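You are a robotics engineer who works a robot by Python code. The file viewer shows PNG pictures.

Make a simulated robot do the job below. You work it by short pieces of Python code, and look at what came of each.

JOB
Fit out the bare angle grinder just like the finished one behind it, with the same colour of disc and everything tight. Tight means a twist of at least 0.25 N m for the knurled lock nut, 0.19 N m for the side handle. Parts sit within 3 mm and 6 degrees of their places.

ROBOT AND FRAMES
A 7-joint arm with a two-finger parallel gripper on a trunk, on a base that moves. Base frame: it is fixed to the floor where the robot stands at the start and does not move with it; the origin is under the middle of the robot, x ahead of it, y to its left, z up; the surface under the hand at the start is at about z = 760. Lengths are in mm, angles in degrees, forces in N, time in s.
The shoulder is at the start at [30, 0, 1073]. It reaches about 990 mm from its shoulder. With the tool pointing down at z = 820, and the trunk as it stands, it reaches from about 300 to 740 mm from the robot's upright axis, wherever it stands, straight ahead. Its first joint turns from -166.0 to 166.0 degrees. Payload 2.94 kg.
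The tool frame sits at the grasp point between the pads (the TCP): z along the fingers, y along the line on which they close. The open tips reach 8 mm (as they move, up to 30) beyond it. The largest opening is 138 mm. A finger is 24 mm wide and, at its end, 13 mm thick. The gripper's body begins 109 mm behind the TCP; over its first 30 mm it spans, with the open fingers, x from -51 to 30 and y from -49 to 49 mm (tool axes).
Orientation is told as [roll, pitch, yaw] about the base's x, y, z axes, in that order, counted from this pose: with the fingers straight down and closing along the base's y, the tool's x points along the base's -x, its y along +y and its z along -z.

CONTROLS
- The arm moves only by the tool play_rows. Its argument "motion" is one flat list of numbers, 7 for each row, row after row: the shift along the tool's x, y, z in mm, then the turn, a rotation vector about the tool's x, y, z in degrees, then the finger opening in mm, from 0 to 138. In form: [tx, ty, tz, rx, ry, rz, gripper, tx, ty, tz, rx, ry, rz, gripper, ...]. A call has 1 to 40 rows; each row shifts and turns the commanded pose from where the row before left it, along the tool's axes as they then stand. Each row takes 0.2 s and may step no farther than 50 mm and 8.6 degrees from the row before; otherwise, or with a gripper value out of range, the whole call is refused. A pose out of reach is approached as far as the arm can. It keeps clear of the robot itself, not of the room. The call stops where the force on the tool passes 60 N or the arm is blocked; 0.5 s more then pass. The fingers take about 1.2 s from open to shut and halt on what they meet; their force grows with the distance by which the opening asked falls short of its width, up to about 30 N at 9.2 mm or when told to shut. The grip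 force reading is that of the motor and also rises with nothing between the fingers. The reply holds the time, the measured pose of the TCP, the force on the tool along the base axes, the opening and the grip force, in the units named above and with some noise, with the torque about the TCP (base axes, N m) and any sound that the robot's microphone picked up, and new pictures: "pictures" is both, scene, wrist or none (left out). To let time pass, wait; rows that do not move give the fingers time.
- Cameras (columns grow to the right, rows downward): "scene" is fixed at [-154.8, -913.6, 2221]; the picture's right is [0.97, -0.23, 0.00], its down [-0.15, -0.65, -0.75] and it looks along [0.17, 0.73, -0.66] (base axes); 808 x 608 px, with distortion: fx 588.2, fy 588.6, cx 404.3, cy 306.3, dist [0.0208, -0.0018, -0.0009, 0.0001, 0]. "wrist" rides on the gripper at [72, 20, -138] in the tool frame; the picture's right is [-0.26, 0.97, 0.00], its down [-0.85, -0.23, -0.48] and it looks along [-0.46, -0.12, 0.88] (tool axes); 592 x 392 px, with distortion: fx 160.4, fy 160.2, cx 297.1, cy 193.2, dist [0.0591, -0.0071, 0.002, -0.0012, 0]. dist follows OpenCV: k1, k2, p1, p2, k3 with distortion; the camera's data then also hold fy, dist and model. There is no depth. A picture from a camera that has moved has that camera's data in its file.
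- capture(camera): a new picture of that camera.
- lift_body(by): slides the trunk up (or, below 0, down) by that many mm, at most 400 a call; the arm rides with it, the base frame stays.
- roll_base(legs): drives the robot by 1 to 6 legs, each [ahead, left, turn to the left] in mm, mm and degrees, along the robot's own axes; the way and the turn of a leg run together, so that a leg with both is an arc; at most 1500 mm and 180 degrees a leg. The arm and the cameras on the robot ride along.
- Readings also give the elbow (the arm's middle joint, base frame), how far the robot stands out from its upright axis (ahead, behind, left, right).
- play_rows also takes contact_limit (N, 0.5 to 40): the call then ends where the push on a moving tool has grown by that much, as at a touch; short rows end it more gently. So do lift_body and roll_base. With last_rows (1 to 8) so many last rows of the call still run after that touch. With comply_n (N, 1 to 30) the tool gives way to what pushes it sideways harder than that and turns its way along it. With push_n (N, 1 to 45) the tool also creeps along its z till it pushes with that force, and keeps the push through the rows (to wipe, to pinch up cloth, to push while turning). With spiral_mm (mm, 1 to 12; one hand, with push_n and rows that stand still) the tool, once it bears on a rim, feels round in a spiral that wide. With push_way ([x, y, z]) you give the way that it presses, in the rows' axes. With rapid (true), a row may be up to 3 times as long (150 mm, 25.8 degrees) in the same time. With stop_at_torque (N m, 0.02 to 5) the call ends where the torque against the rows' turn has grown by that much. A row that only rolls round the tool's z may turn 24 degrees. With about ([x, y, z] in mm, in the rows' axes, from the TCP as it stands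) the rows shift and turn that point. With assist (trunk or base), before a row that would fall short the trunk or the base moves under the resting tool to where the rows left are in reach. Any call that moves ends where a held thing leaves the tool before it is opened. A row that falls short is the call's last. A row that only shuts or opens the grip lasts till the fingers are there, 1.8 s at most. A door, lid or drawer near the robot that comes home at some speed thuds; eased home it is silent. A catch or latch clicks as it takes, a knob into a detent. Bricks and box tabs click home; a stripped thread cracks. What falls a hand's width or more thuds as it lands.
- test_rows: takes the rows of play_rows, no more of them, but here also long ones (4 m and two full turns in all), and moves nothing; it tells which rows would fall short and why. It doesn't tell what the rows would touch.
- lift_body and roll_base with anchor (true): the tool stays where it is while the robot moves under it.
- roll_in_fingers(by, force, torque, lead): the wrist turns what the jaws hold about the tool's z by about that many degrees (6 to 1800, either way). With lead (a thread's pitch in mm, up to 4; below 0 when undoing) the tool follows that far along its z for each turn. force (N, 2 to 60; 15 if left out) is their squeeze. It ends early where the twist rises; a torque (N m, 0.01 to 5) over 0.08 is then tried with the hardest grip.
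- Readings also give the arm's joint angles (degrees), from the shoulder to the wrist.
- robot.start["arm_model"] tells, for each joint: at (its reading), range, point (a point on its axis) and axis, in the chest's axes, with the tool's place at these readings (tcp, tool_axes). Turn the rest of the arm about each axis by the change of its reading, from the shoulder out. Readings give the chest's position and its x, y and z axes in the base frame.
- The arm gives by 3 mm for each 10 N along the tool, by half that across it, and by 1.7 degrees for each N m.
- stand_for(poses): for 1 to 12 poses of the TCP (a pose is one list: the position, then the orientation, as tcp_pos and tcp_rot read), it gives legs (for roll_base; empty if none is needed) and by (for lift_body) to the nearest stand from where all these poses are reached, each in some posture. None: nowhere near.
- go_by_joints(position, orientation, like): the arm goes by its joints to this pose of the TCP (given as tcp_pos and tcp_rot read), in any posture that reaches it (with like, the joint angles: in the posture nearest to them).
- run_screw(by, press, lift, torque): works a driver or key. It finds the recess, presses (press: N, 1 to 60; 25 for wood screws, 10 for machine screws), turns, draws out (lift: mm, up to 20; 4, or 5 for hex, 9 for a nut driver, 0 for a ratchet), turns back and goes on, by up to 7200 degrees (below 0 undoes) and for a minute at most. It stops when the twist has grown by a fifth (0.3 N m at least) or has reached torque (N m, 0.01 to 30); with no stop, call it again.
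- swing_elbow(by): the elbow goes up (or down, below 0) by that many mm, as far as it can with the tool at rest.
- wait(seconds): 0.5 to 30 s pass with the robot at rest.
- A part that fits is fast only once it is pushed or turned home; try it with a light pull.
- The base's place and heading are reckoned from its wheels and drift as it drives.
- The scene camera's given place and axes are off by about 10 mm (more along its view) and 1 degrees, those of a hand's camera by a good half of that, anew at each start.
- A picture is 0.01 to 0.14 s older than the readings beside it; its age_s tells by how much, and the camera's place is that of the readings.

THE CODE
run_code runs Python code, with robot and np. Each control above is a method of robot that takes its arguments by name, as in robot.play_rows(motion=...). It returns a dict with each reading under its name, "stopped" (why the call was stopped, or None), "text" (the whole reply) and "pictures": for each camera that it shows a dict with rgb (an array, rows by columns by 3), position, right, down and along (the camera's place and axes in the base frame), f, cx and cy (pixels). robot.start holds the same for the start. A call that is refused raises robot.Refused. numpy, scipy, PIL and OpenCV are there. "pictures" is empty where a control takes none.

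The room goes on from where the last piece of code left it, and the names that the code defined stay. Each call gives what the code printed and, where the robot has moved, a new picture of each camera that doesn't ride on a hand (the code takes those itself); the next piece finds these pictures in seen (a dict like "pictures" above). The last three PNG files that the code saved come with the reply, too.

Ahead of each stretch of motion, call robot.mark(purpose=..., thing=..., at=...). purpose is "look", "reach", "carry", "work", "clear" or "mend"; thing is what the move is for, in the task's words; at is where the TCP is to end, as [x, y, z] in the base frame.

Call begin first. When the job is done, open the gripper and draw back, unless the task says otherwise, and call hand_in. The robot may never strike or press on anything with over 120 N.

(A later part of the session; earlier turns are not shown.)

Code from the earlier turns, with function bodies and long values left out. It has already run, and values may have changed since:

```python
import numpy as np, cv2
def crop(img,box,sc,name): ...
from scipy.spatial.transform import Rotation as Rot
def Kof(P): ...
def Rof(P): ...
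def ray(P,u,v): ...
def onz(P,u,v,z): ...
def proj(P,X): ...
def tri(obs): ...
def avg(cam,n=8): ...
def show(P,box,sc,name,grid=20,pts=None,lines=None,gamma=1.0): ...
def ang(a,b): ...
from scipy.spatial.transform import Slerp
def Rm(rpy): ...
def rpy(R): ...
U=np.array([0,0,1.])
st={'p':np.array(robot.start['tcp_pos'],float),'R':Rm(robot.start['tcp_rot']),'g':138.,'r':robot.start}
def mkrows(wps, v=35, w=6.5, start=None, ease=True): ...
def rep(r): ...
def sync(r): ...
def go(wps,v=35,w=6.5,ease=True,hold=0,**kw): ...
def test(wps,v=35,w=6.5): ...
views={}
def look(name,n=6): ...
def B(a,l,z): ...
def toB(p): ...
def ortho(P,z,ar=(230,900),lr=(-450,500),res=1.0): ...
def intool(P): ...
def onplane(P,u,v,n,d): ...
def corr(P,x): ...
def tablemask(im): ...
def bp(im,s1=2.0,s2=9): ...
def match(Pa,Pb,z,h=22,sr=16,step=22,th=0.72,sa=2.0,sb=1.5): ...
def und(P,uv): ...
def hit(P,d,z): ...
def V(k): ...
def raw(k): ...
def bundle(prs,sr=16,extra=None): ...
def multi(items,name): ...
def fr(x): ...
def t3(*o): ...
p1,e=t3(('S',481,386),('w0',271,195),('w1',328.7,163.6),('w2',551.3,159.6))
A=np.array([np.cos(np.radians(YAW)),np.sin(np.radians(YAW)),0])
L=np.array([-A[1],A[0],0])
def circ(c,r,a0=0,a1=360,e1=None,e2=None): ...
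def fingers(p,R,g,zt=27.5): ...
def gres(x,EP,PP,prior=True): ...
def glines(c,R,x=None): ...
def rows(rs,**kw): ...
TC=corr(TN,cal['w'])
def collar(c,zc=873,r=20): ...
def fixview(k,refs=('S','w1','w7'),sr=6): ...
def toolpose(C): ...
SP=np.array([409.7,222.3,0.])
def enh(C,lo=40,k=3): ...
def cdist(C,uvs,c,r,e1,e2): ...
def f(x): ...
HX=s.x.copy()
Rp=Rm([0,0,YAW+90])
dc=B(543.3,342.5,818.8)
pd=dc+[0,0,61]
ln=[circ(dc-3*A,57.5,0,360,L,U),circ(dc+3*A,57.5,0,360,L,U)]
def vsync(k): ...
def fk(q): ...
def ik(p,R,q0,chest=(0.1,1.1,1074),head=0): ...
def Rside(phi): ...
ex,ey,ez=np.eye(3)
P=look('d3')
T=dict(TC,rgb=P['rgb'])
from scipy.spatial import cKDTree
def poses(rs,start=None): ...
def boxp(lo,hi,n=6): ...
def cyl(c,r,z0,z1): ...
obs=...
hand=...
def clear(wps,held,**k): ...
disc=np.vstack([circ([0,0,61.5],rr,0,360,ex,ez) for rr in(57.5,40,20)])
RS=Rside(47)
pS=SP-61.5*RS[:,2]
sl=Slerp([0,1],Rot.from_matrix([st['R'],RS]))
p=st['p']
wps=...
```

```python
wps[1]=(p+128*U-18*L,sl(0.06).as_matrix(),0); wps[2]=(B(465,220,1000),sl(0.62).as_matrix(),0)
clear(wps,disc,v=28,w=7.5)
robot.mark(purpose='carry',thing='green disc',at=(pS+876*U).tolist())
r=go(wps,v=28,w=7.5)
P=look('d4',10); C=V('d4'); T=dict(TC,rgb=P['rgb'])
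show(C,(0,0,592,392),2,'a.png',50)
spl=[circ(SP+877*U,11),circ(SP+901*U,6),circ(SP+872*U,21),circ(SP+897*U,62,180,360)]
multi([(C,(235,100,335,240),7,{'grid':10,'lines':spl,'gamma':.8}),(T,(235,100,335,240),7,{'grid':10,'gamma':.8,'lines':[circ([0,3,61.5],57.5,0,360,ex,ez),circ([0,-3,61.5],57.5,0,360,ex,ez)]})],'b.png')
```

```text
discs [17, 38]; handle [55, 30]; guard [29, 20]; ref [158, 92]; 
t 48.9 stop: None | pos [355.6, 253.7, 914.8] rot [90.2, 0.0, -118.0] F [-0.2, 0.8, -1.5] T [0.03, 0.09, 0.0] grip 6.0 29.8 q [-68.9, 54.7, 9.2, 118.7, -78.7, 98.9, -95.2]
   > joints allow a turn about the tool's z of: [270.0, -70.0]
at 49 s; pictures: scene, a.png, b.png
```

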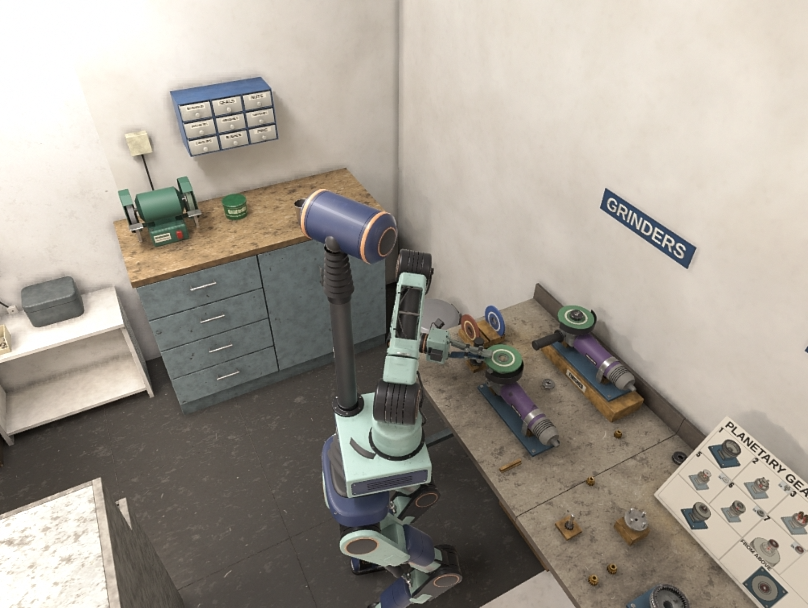

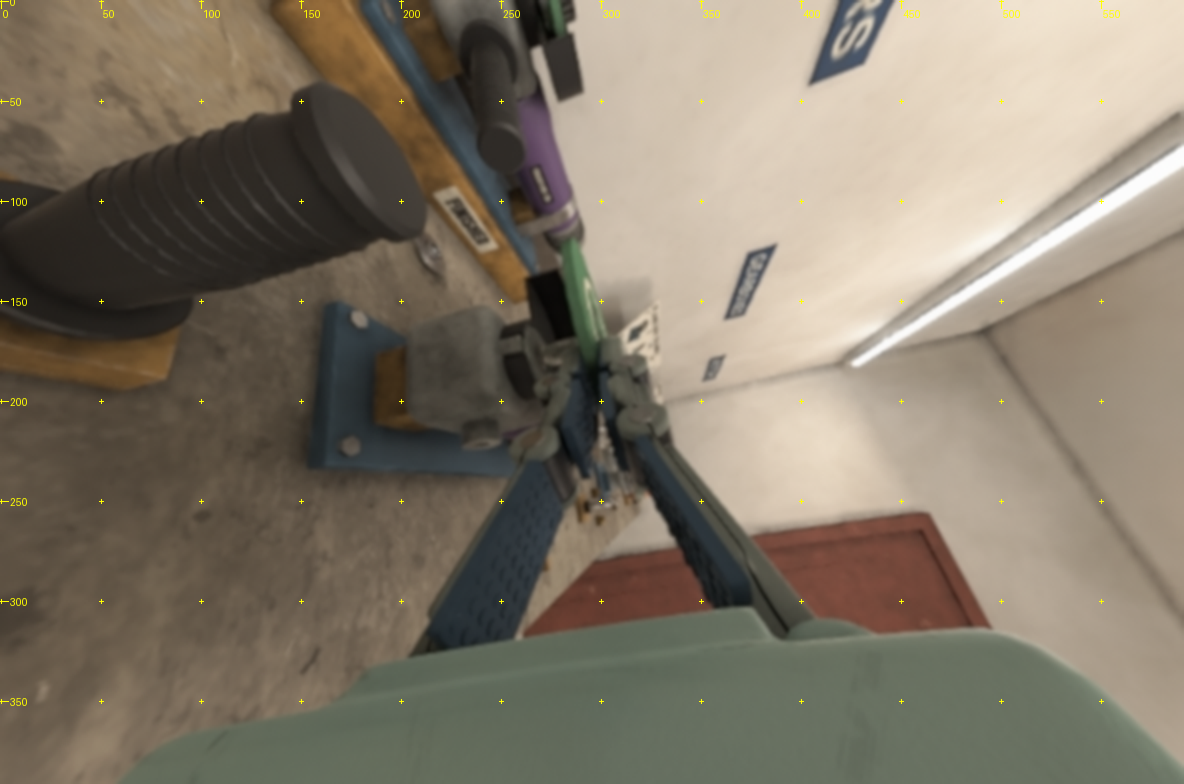

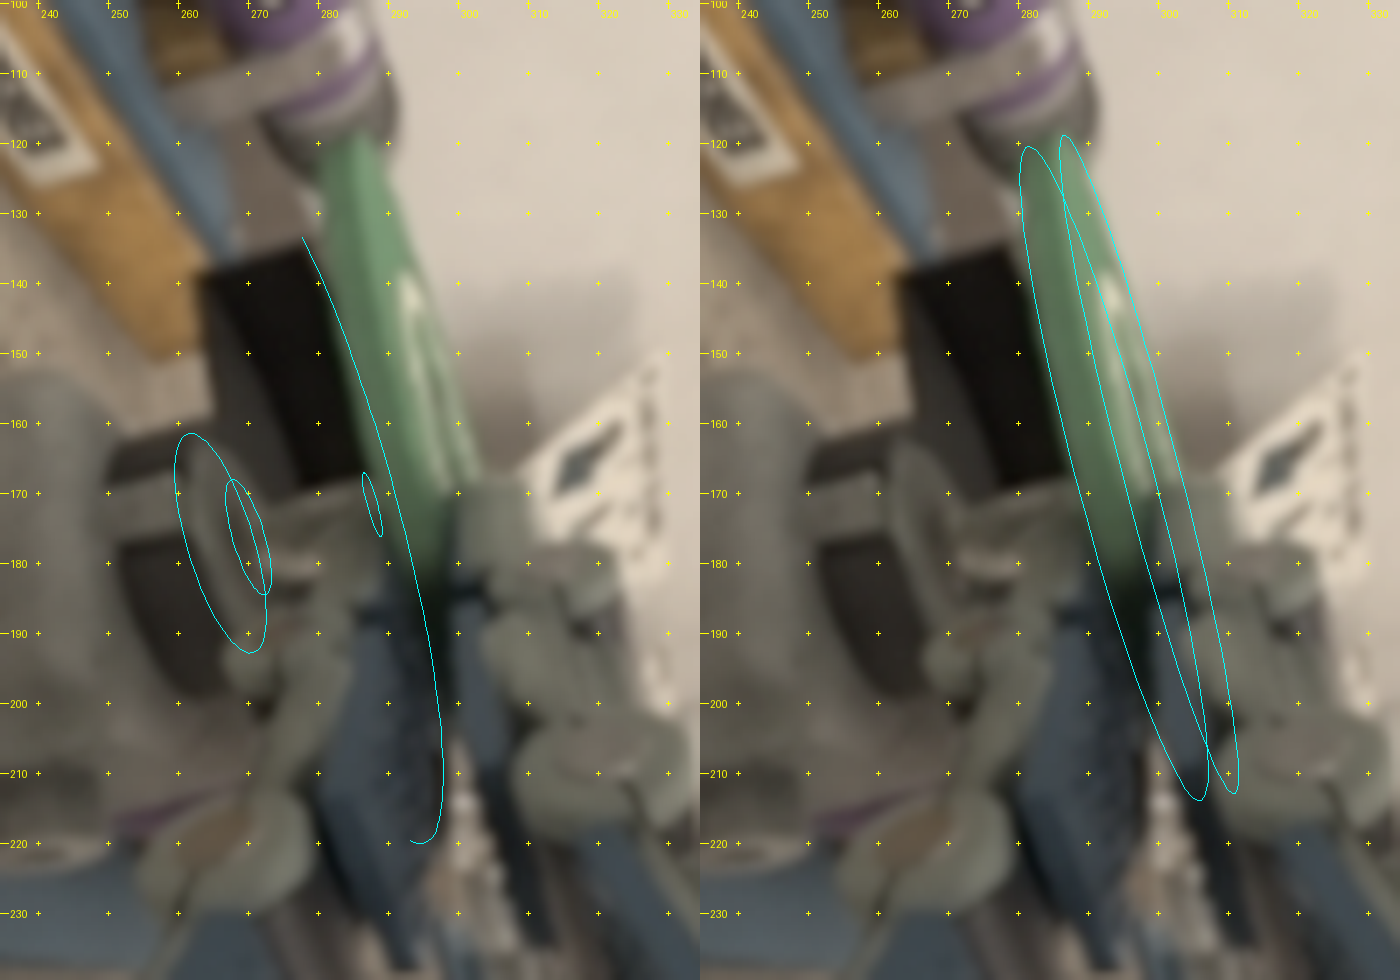

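```python
fixview('d4',refs=('S','w1','w7','w8','w10'),sr=9); C=V('d4'); p,R=toolpose(C); print(p,rpy(R),'disc centre',p+R@[-.3,0,61.5])
print('reading',views['d4']['tcp']+views['d4']['R']@[-.3,0,61.5])
Sd=dict(V('S'),rgb=avg('scene',12)['rgb'])
from scipy.ndimage import map_coordinates
from scipy.optimize import minimize
def ringfit(C,c0,r=33.1,a0=-150,a1=100):
    im=C['rgb'][...,0].astype(float)
    def f(x):
        q=proj(C,circ([x[0],x[1],c0[2]],x[2],a0,a1)); return -map_coordinates(im,[q[:,1],q[:,0]],order=3).mean()
    return minimize(f,[c0[0],c0[1],r],method='Nelder-Mead',options={'initial_simplex':np.array([c0[0],c0[1],r])+np.vstack([np.zeros(3),np.eye(3)]),'xatol':.02,'fatol':.02}).x
x=ringfit(Sd,[408,221,917.8]); print('scene',x)
print('ref',ringfit(V('S'),[691.5,329.3,940.1],a0=130,a1=400))
multi([(C,(140,120,320,245),5,{'grid':10,'lines':spl+[circ(SP+857*U,26),circ(SP+871*U,26)],'gamma':.7,'pts':[p1]}),(Sd,(470,330,540,400),10,{'grid':10,'lines':[circ([x[0],x[1],917.8],x[2]),circ([x[0],x[1],917.8],57.5)]})],'a.png')
show(C,(210,0,310,100),9,'b.png',10,gamma=.7)
```

```text
d4 64 [-1.65 -2.05 -0.65 -0.06 -0.01 -0.01] 0.20347305265694615
[355.4  255.31 913.86] [  90.16   -0.   -118.1 ] disc centre [409.5  226.09 914.02]
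reading [409.76 224.56 915.01]
scene [408.75 225.44  32.82]
ref [691.93 330.22  33.16]
at 49 s; pictures: a.png, b.png
```

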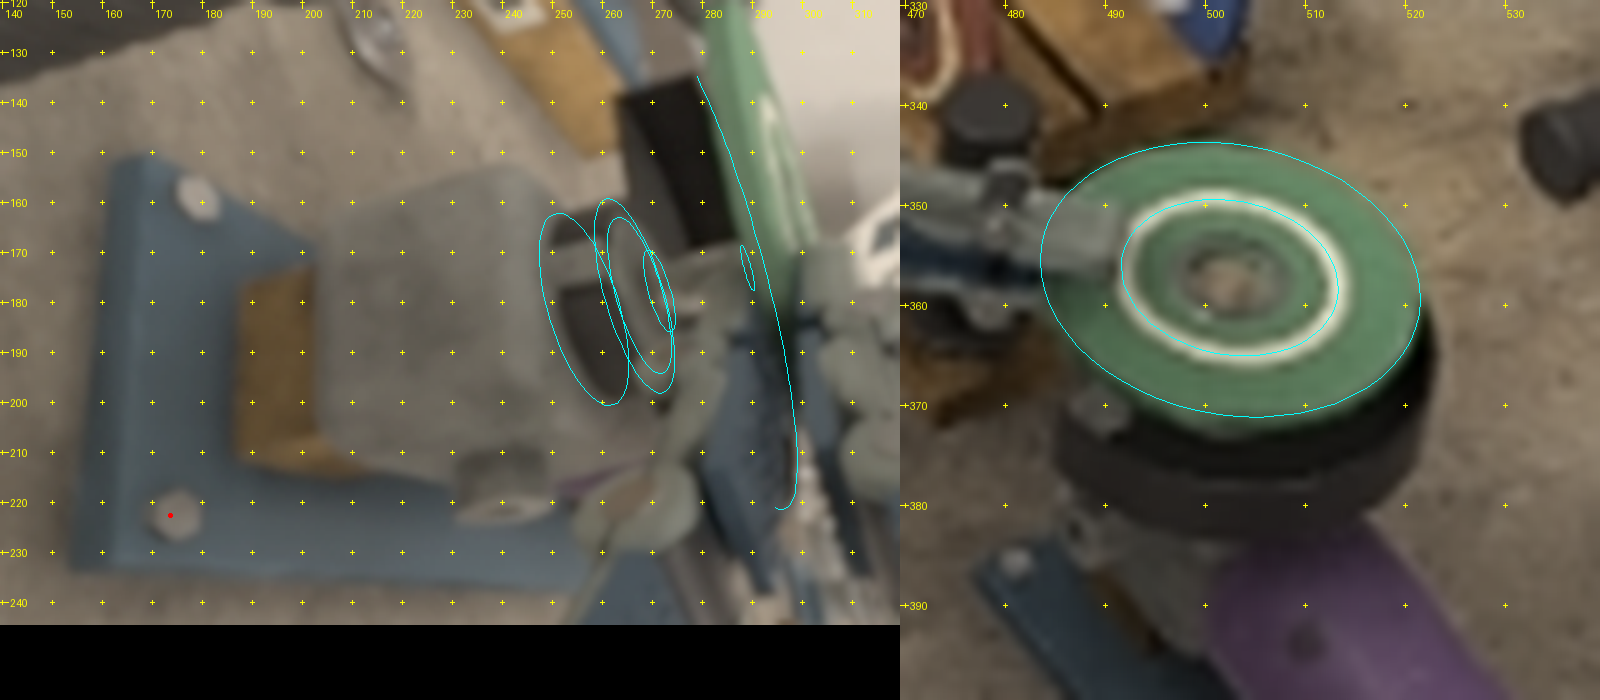

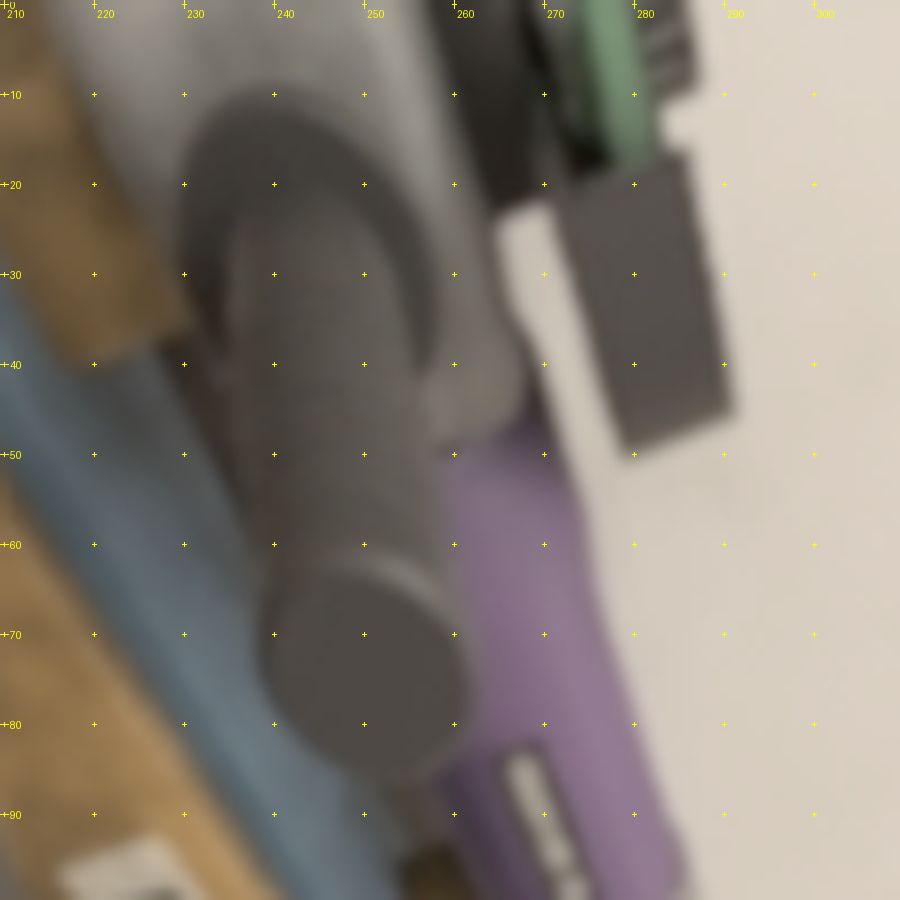

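```python
Cs={k:V(k) for k in views}; Cs['S']=V('S')
def around(C,X,half,px=380,**k):
    u,v=proj(C,X)[0]; u=int(round(u));v=int(round(v)); return (C,(u-half,v-half,u+half,v+half),px/(2*half),dict({'grid':10},**k))
F=np.array([580.4,220,766]); N=onz(Cs['S'],679,457.5,766); print(N,toB(N))
multi([around(Cs['S'],F,14),around(Cs['w1'],F,14),around(Cs['w2'],F,18),around(Cs['d4'],F,18),around(Cs['w10'],F,18)],'a.png')
multi([around(Cs['S'],N,14,gamma=.6),around(Cs['w0'],N,14,gamma=.6),around(Cs['w7'],N,14,gamma=.6),around(Cs['w10'],N,14,gamma=.6),around(Cs['S'],[691.7,330,946],14,gamma=.6)],'b.png')
RP=np.array([691.8,330,0])
multi([(enh(Cs['d4'],10,2),(252,0,297,35),18,{'grid':10,'pts':[RP+z*U+20*np.array([-.1,-1,0]) for z in (915,920,925,930,935,940,945,950)]}),(enh(Cs['d4'],20,2.2),(240,150,295,205),14,{'grid':10,'pts':[SP+z*U for z in (870,875,880,885,890,895,900)]})],'c.png')
```

```text
[ 840.85 -124.83  766.  ] [ 779.   -340.25  766.  ]
at 49 s; pictures: a.png, b.png, c.png
```

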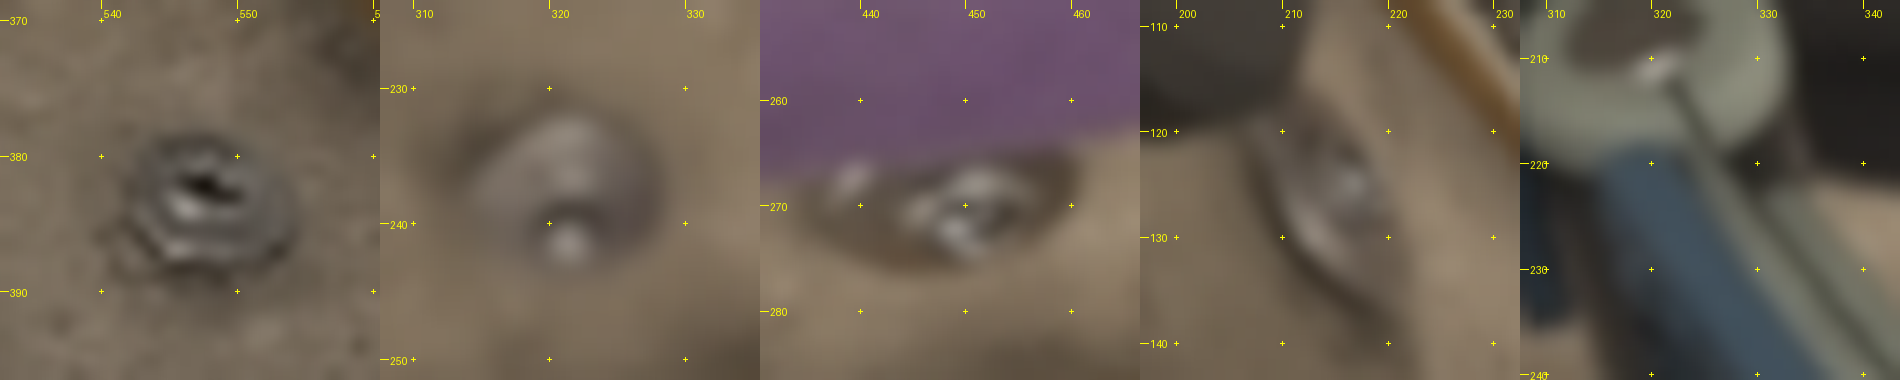

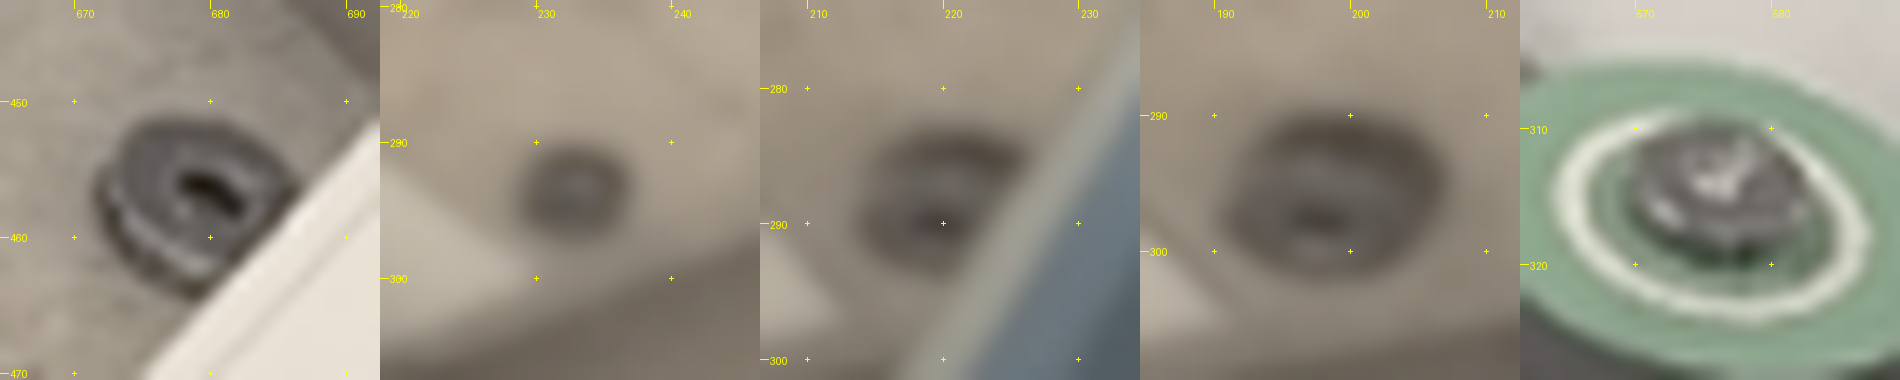

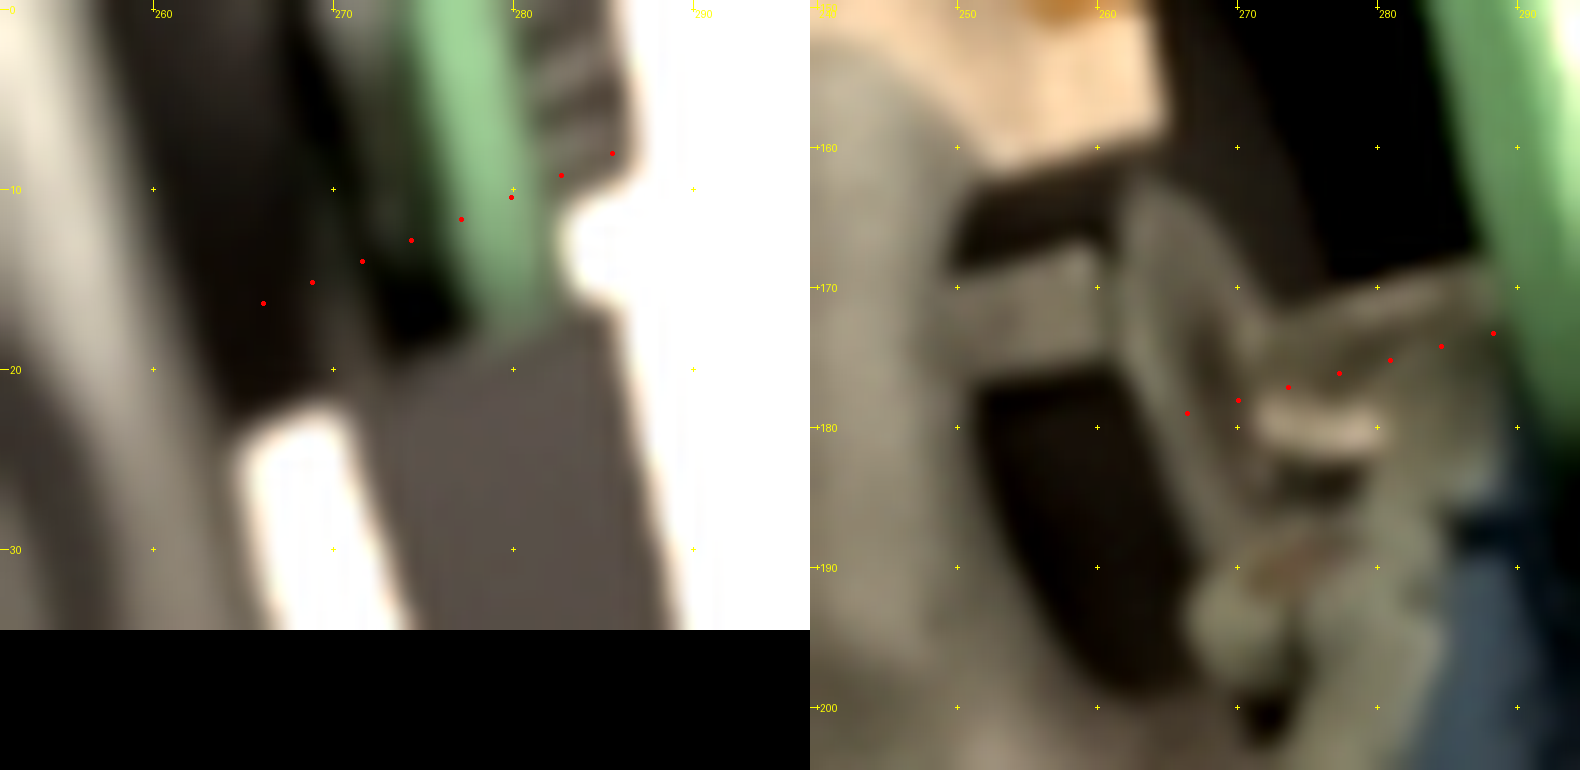

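```python
print('slot end',toB(t3(('w7',449,176.5),('w8',455,163),('S',489,339.5))[0]))
vsync('d4')
robot.mark(purpose='mend',thing='green disc',at=pd.tolist())
sl=Slerp([0,1],Rot.from_matrix([Rp,RS]))
back=[(pS+938*U+10*L,sl(0.97).as_matrix(),0),(B(465,220,1000),sl(0.62).as_matrix(),0),(pd+128*U-18*L,sl(0.06).as_matrix(),0),(pd+80*U,Rp,0),(pd+42*U,Rp,0)]
clear(back,disc,v=28,w=7.5)
r=go(back,v=28,w=7.5)
P=look('d5'); fixview('d5'); vsync('d5'); print(toB(st['p']),rpy(st['R']),toB(st['p']+st['R']@[0,0,119]))
show(V('d5'),(220,90,380,240),6,'b.png',10,gamma=.6,lines=[np.array([B(543.3,295,790),B(543.3,390,790)])])
```

```text
slot end [550.07 302.49 778.21]
discs [43, 38]; handle [56, 28]; guard [36, 23]; ref [158, 92]; 
t 54.4 stop: None | pos [433.2, 468.7, 922.7] rot [-0.3, 0.4, 105.4] F [0.5, 0.7, -1.3] T [0.02, 0.0, -0.02] grip 6.0 29.5 q [-40.6, 46.8, 16.2, 67.0, -13.1, 67.9, -48.6]
   > joints allow a turn about the tool's z of: [250.0, -140.0]
d5 236 [-0.82 -1.18 -1.7   0.01 -0.04  0.04] 0.14273798395532822
[540.13 338.28 923.49] [ -0.28   0.2  105.41] [540.71 337.86 804.49]
at 54 s; pictures: scene, b.png
```

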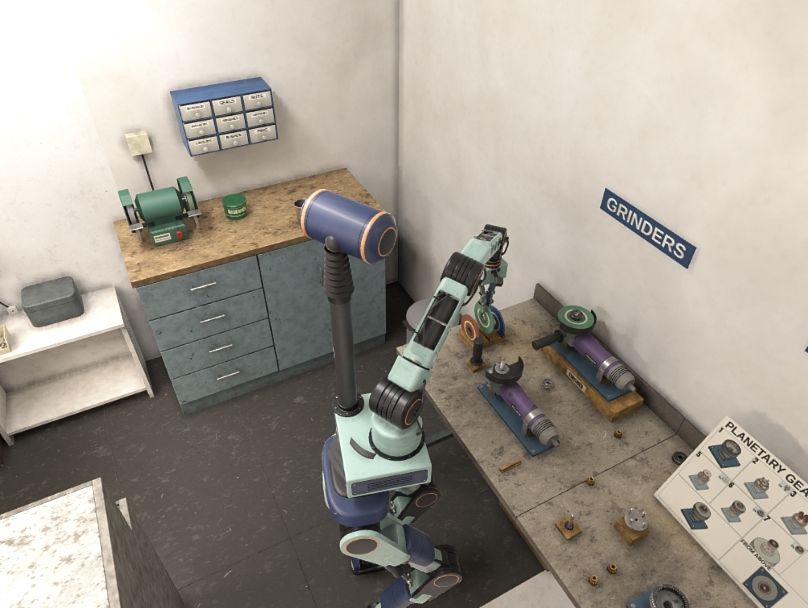

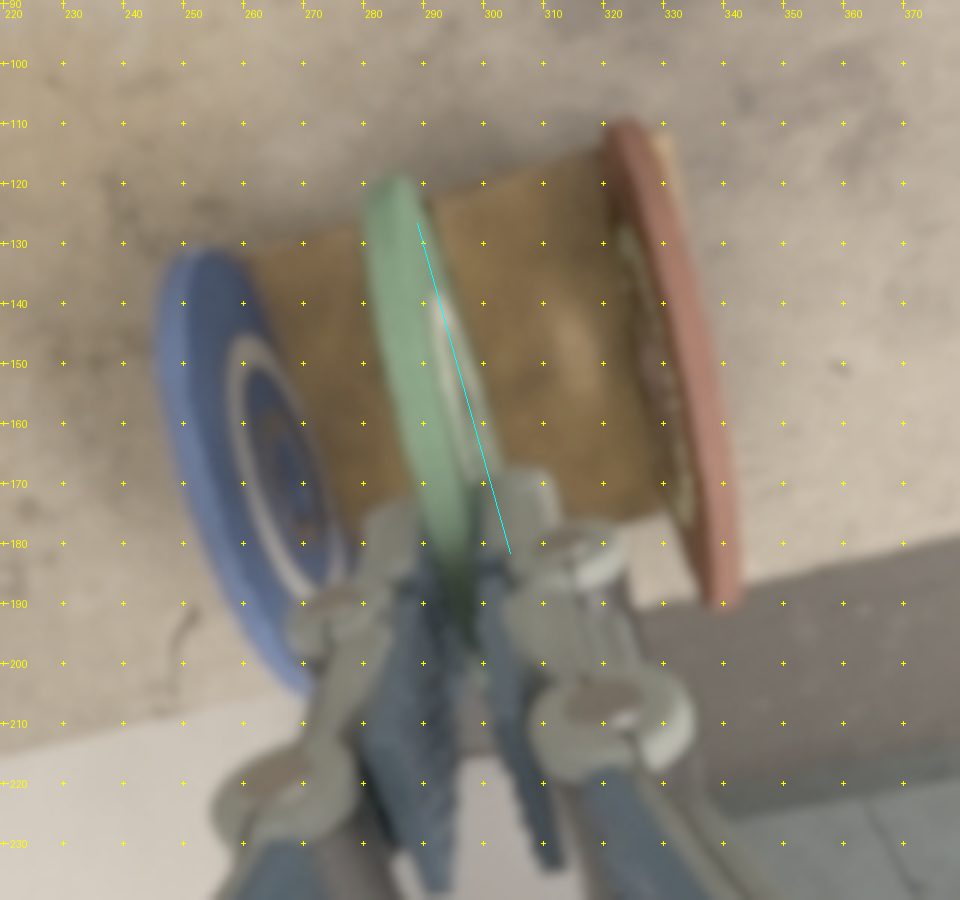

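```python
r=go([(B(543.4,341.6,910),Rp,0),(B(543.4,341.6,880),Rp,0)],v=5,ease=False,contact_limit=3)
P=look('d6'); fixview('d6'); vsync('d6'); print(toB(st['p']),rpy(st['R']),toB(st['p']+st['R']@[0,0,119]))
show(V('d6'),(220,90,380,240),5,'b.png',10,gamma=.6,lines=ln)
```

```text
t 56.0 stop: stopped in row 6: the force on the tool changed by as much as was asked; the commanded pose now lies on the row's line, as far along as the tool got | pos [436.8, 473.6, 906.6] rot [-0.1, -0.4, 105.4] F [0.5, 0.2, 0.6] T [-0.02, 0.04, -0.01] grip 6.0 29.8 q [-40.4, 48.7, 16.3, 66.3, -13.0, 66.4, -48.9]
   > joints allow a turn about the tool's z of: [250.0, -140.0]
   > stopped in row 6: the force on the tool changed by as much as was asked; the commanded pose now lies on the row's line, as far along as the tool got
d6 220 [-1.71 -1.84 -0.91  0.06 -0.07 -0.05] 0.15072126237308225
[544.73 342.27 906.51] [ -0.14  -0.43 105.4 ] [545.01 343.16 787.51]
at 56 s; pictures: scene, b.png
```

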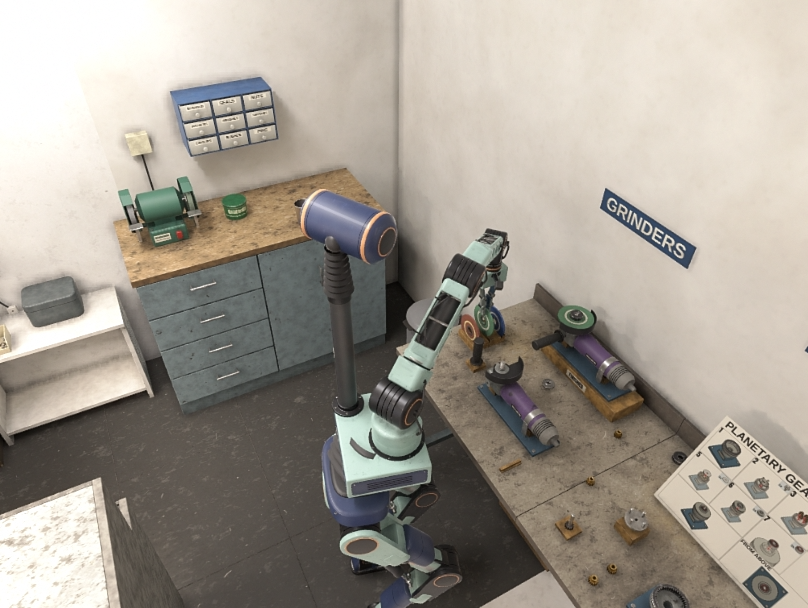

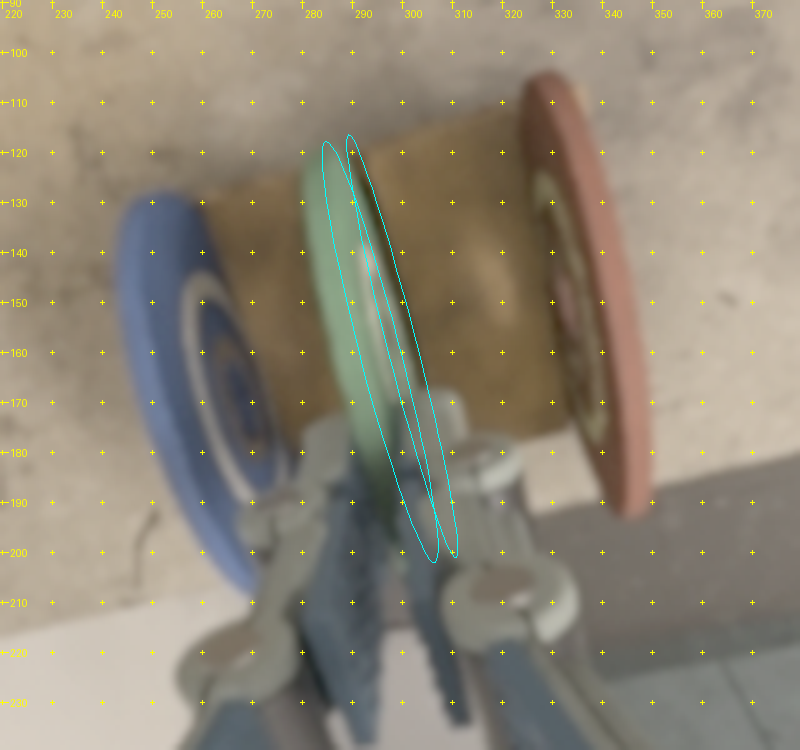

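```python
p=st['p'];Rk=st['R']
r=go([(p-2.0*A+0.7*U,Rk,0),(p-2.0*A-27*U,Rk,0)],v=2.5,ease=False,contact_limit=4)
P=look('d7'); fixview('d7'); vsync('d7'); print(toB(st['p']),rpy(st['R']),toB(st['p']+st['R']@[0,0,119]))
show(V('d7'),(220,90,380,240),5,'b.png',10,gamma=.6,lines=ln)
```

```text
t 58.8 stop: None | pos [434.1, 474.5, 880.1] rot [-0.1, -0.4, 105.4] F [0.3, -0.9, 1.5] T [0.02, 0.03, 0.01] grip 6.0 29.8 q [-40.6, 50.2, 16.0, 68.1, -13.4, 63.2, -48.3]
   > joints allow a turn about the tool's z of: [250.0, -140.0]
d7 204 [-0.43 -2.53 -1.41 -0.14 -0.09 -0.04] 0.13325942907079025
[542.07 343.08 880.52] [ -0.14  -0.45 105.38] [542.36 344.   761.52]
at 59 s; pictures: scene, b.png
```

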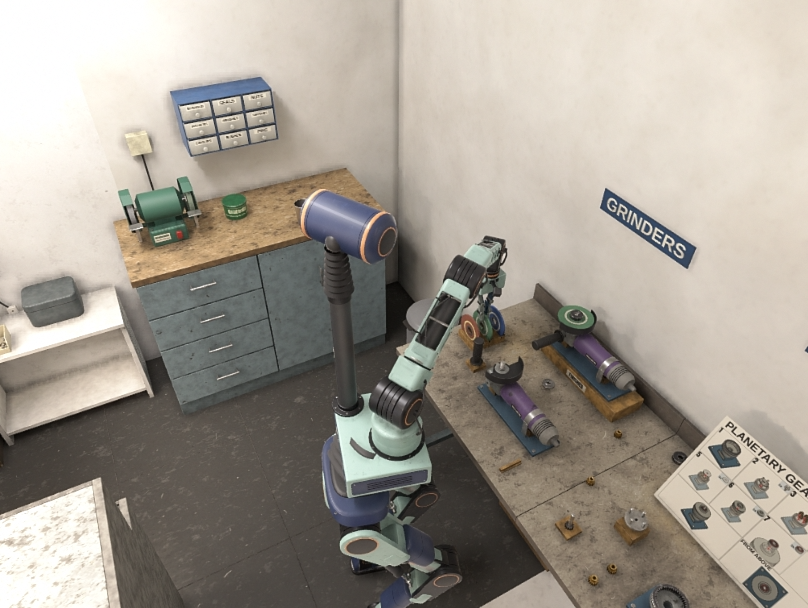

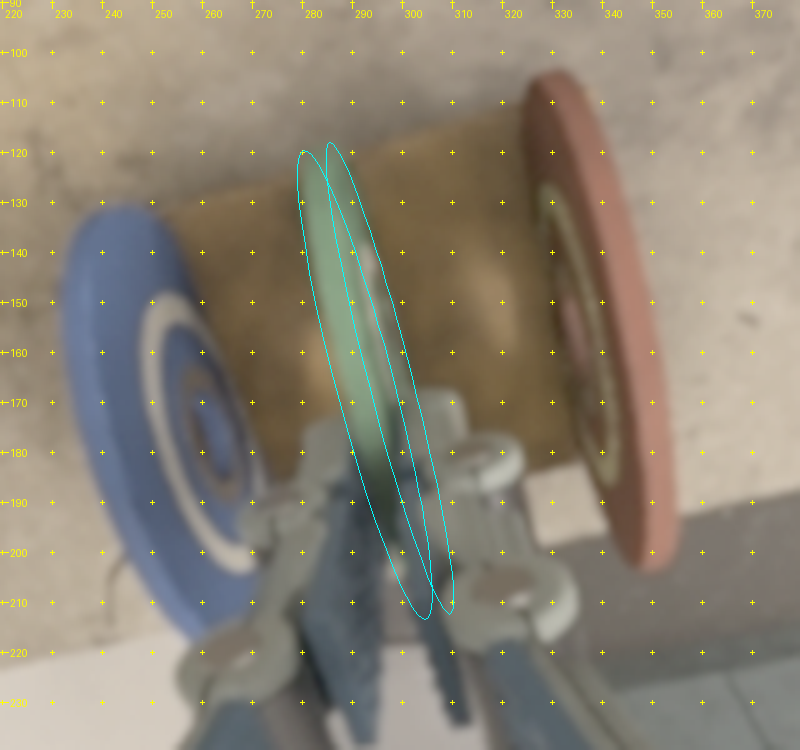

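```python
robot.mark(purpose='clear',thing='green disc',at=(st['p']+40*U).tolist())
r=rows([[0,0,0,0,0,0,16],[0,0,-8,0,0,0,22],[0,0,-16,0,0,0,26],[0,0,-18,0,0,0,26]])
robot.mark(purpose='reach',thing='inner flange',at=[580,220,790])
r=go([(B(560,230,945),Rp,45),(B(598,85,925),Rp,56),(B(617.5,60.5,850),Rp,56)],v=34)
P=look('f1',10); fixview('f1'); vsync('f1'); C=V('f1'); print(toB(st['p']),rpy(st['R']))
show(C,(0,0,592,392),2,'a.png',50)
multi([around(C,F,28,840)],'b.png')
```

```text
t 60.2 stop: None | pos [434.6, 473.6, 922.4] rot [-0.1, -0.4, 105.4] F [0.3, -0.2, 0.1] T [-0.04, 0.0, -0.01] grip 25.8 0.1 q [-40.4, 47.6, 16.6, 65.8, -12.9, 68.0, -48.8]
   > joints allow a turn about the tool's z of: [250.0, -140.0]
t 63.4 stop: None | pos [578.4, 219.7, 847.9] rot [0.1, -0.1, 105.1] F [0.0, -0.4, 0.4] T [0.0, -0.01, 0.0] grip 56.3 0.1 q [-12.9, 47.7, 14.4, 78.5, -12.8, 55.5, -75.0]
   > joints allow a turn about the tool's z of: [290.0, -120.0]
f1 61 [-1.92 -0.15 -1.66  0.12 -0.08  0.06] 0.2454794835988281
[614.72  60.78 849.08] [  0.11  -0.   105.07]
at 63 s; pictures: scene, a.png, b.png
```

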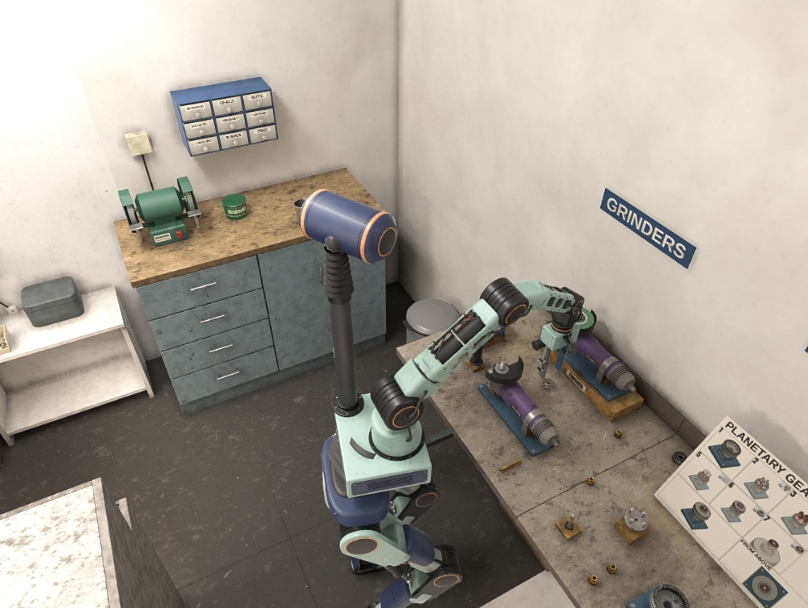

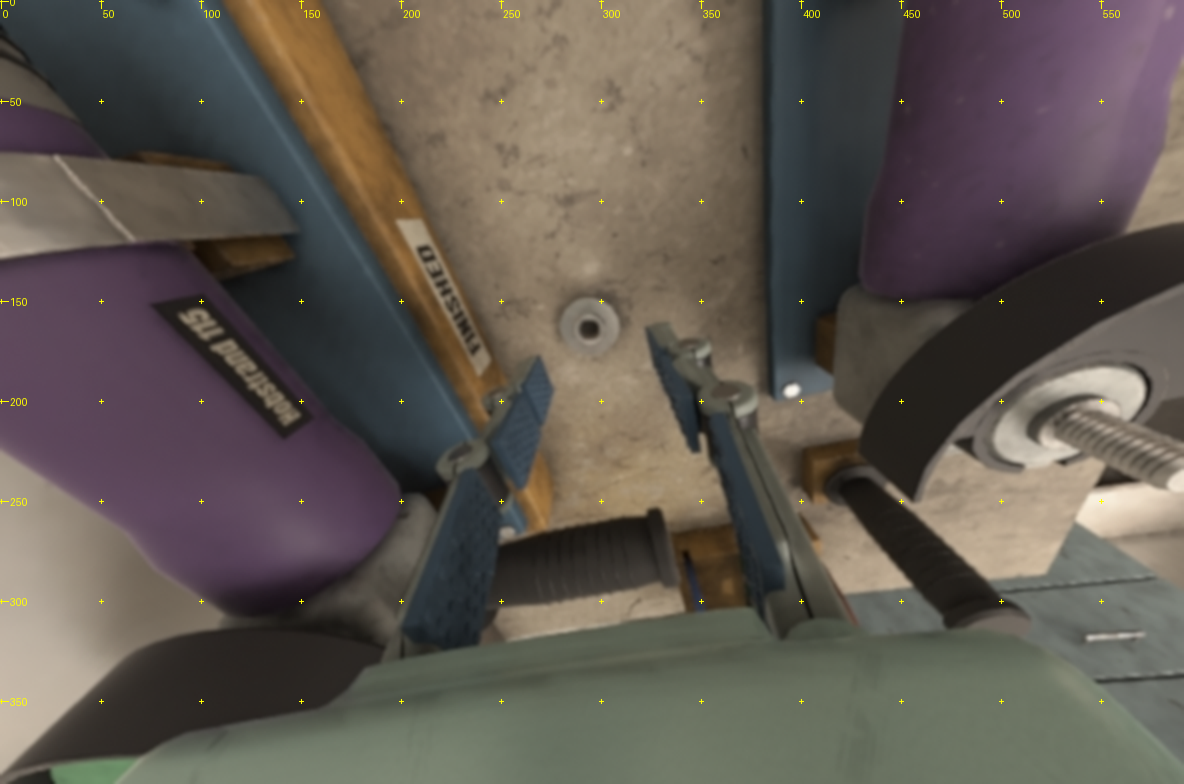

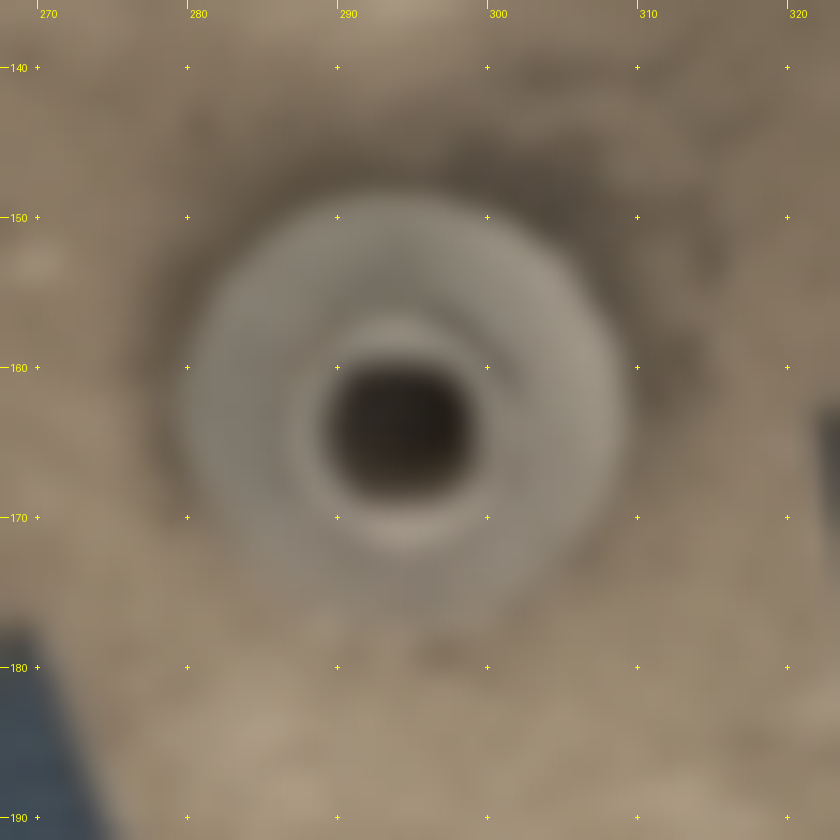

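```python
for z in (760,765,770,775): print(z,'bore',toB(onz(C,294.4,164.4,z)),'L',toB(onz(C,279,162.5,z)),'R',toB(onz(C,309.6,162.5,z)),'near',toB(onz(C,294,147.8,z)),'far',toB(onz(C,294.5,177.5,z)))
print(t3(('f1',294.4,164.4),('S',547.8,382.6)),t3(('f1',294.4,164.4),('w2',450.5,272)),t3(('f1',294.4,164.4),('d4',217.5,124)),t3(('f1',294.4,164.4),('w1',321.3,239.5)))
fc=onz(C,294.4,164.4,770); fc[2]=0
lf=[circ(fc+759.5*U,21),circ(fc+766*U,21),circ(fc+770*U,11)]
multi([around(Cs['S'],F,12,lines=lf),around(Cs['w1'],F,12,lines=lf),around(Cs['w2'],F,18,lines=lf),around(Cs['d4'],F,18,lines=lf),around(C,F,20,lines=lf)],'a.png')
show(C,(470,160,592,260),9,'b.png',10,lines=[circ(SP+901*U,6),circ(SP+877*U,7),circ(SP+877*U,11),circ(SP+873*U,21)])
```

```text
760 bore [620.69  63.01 760.  ] L [640.82  54.46 760.  ] R [599.27  66.2  760.  ] near [614.63  40.65 760.  ] far [626.25  82.35 760.  ]
765 bore [620.11  61.45 765.  ] L [639.78  53.09 765.  ] R [599.17  64.57 765.  ] near [614.19  39.6  765.  ] far [625.54  80.35 765.  ]
770 bore [619.53  59.89 770.  ] L [638.75  51.73 770.  ] R [599.08  62.94 770.  ] near [613.75  38.55 770.  ] far [624.84  78.35 770.  ]
775 bore [618.95  58.33 775.  ] L [637.71  50.36 775.  ] R [598.99  61.3  775.  ] near [613.31  37.5  775.  ] far [624.13  76.35 775.  ]
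(array([582.49, 221.43, 764.88]), [0.0, 0.0]) (array([582.38, 219.64, 770.07]), [0.1, 0.1]) (array([582.83, 220.38, 770.44]), [0.9, 0.9]) (array([582.22, 219.41, 769.13]), [0.6, 0.6])
at 63 s; pictures: a.png, b.png
```

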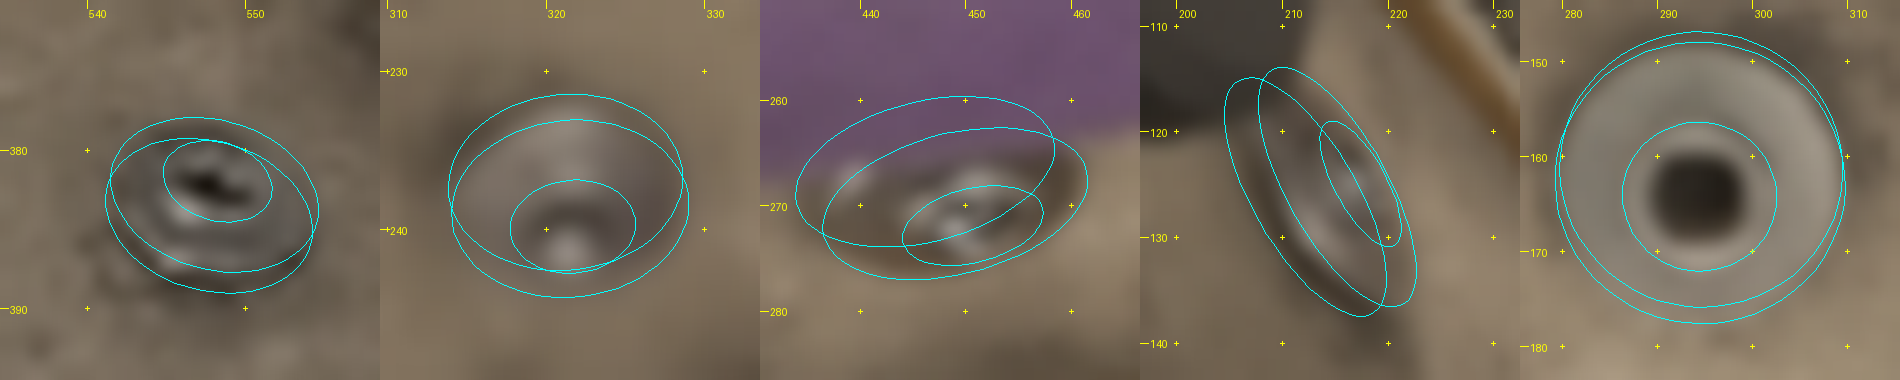

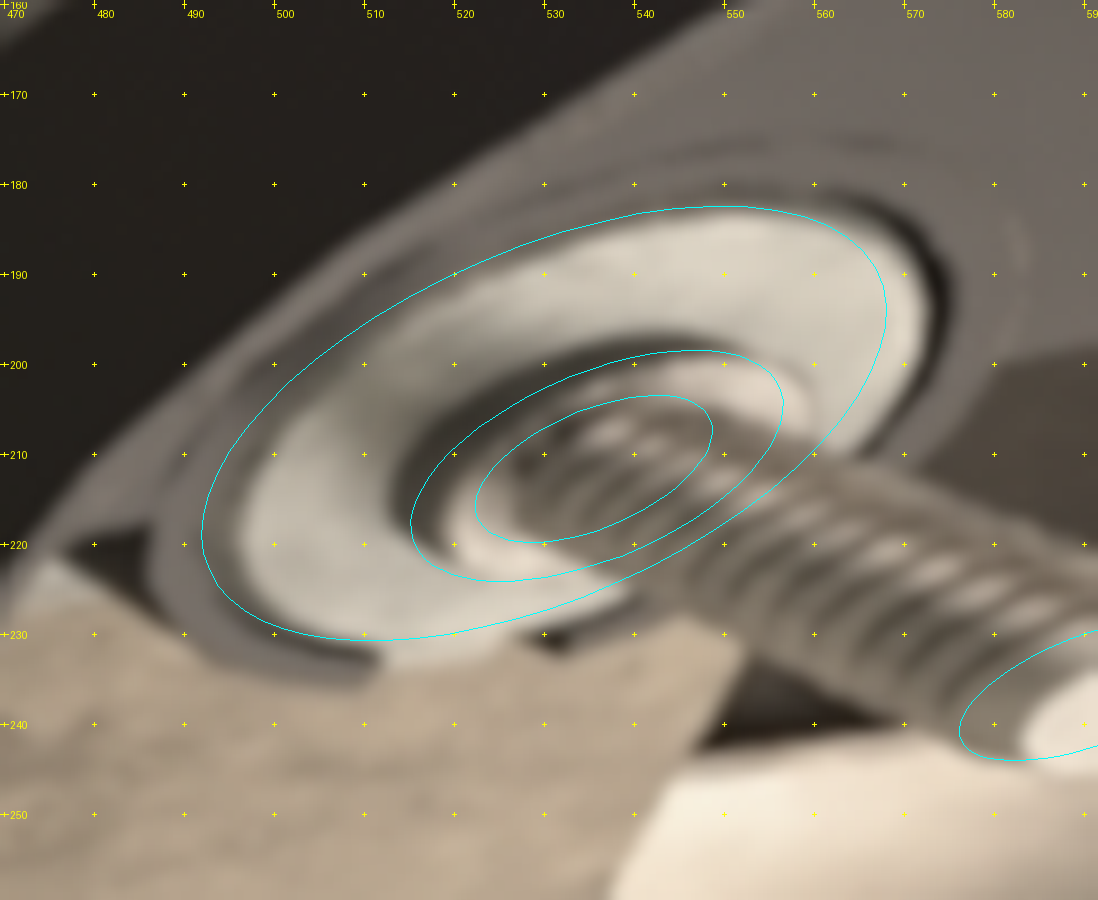

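```python
r=go([(fc+800*U,Rp,52)],v=20)
print(toB(r['tcp_pos']),toB(fc))
e=np.array(r['tcp_pos'])-fc; e[2]=0; print(e)
st['p']=st['p']+np.clip(e,-2,2)*.6
r=go([(fc+784*U,Rp,52)],v=2.5,ease=False,contact_limit=2.5)
P=look('f2',8); T=dict(TC,rgb=P['rgb']); zt=r['tcp_pos'][2]-759.5
show(T,(255,140,345,215),10,'a.png',10,lines=[circ([0,0,zt],21,0,360,ex,ey),circ([0,0,zt-10.5],7,0,360,ex,ey)])
```

```text
t 64.8 stop: None | pos [582.5, 219.9, 798.8] rot [0.2, -0.1, 105.1] F [-0.4, 0.3, -0.1] T [-0.01, -0.03, -0.01] grip 52.7 0.0 q [-13.2, 52.9, 13.7, 77.5, -13.8, 51.4, -74.8]
   > joints allow a turn about the tool's z of: [290.0, -120.0]
[619.73  60.02 798.8 ] [619.53  59.89   0.  ]
[0.16 0.18 0.  ]
t 66.6 stop: stopped in row 6: the force on the tool changed by as much as was asked; the commanded pose now lies on the row's line, as far along as the tool got | pos [582.7, 220.0, 789.5] rot [0.2, -0.1, 105.1] F [0.1, 0.2, 0.4] T [-0.01, -0.03, -0.03] grip 52.7 0.0 q [-13.3, 53.7, 13.5, 77.6, -14.1, 50.4, -74.6]
   > joints allow a turn about the tool's z of: [290.0, -120.0]
   > stopped in row 6: the force on the tool changed by as much as was asked; the commanded pose now lies on the row's line, as far along as the tool got
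at 67 s; pictures: scene, a.png
```

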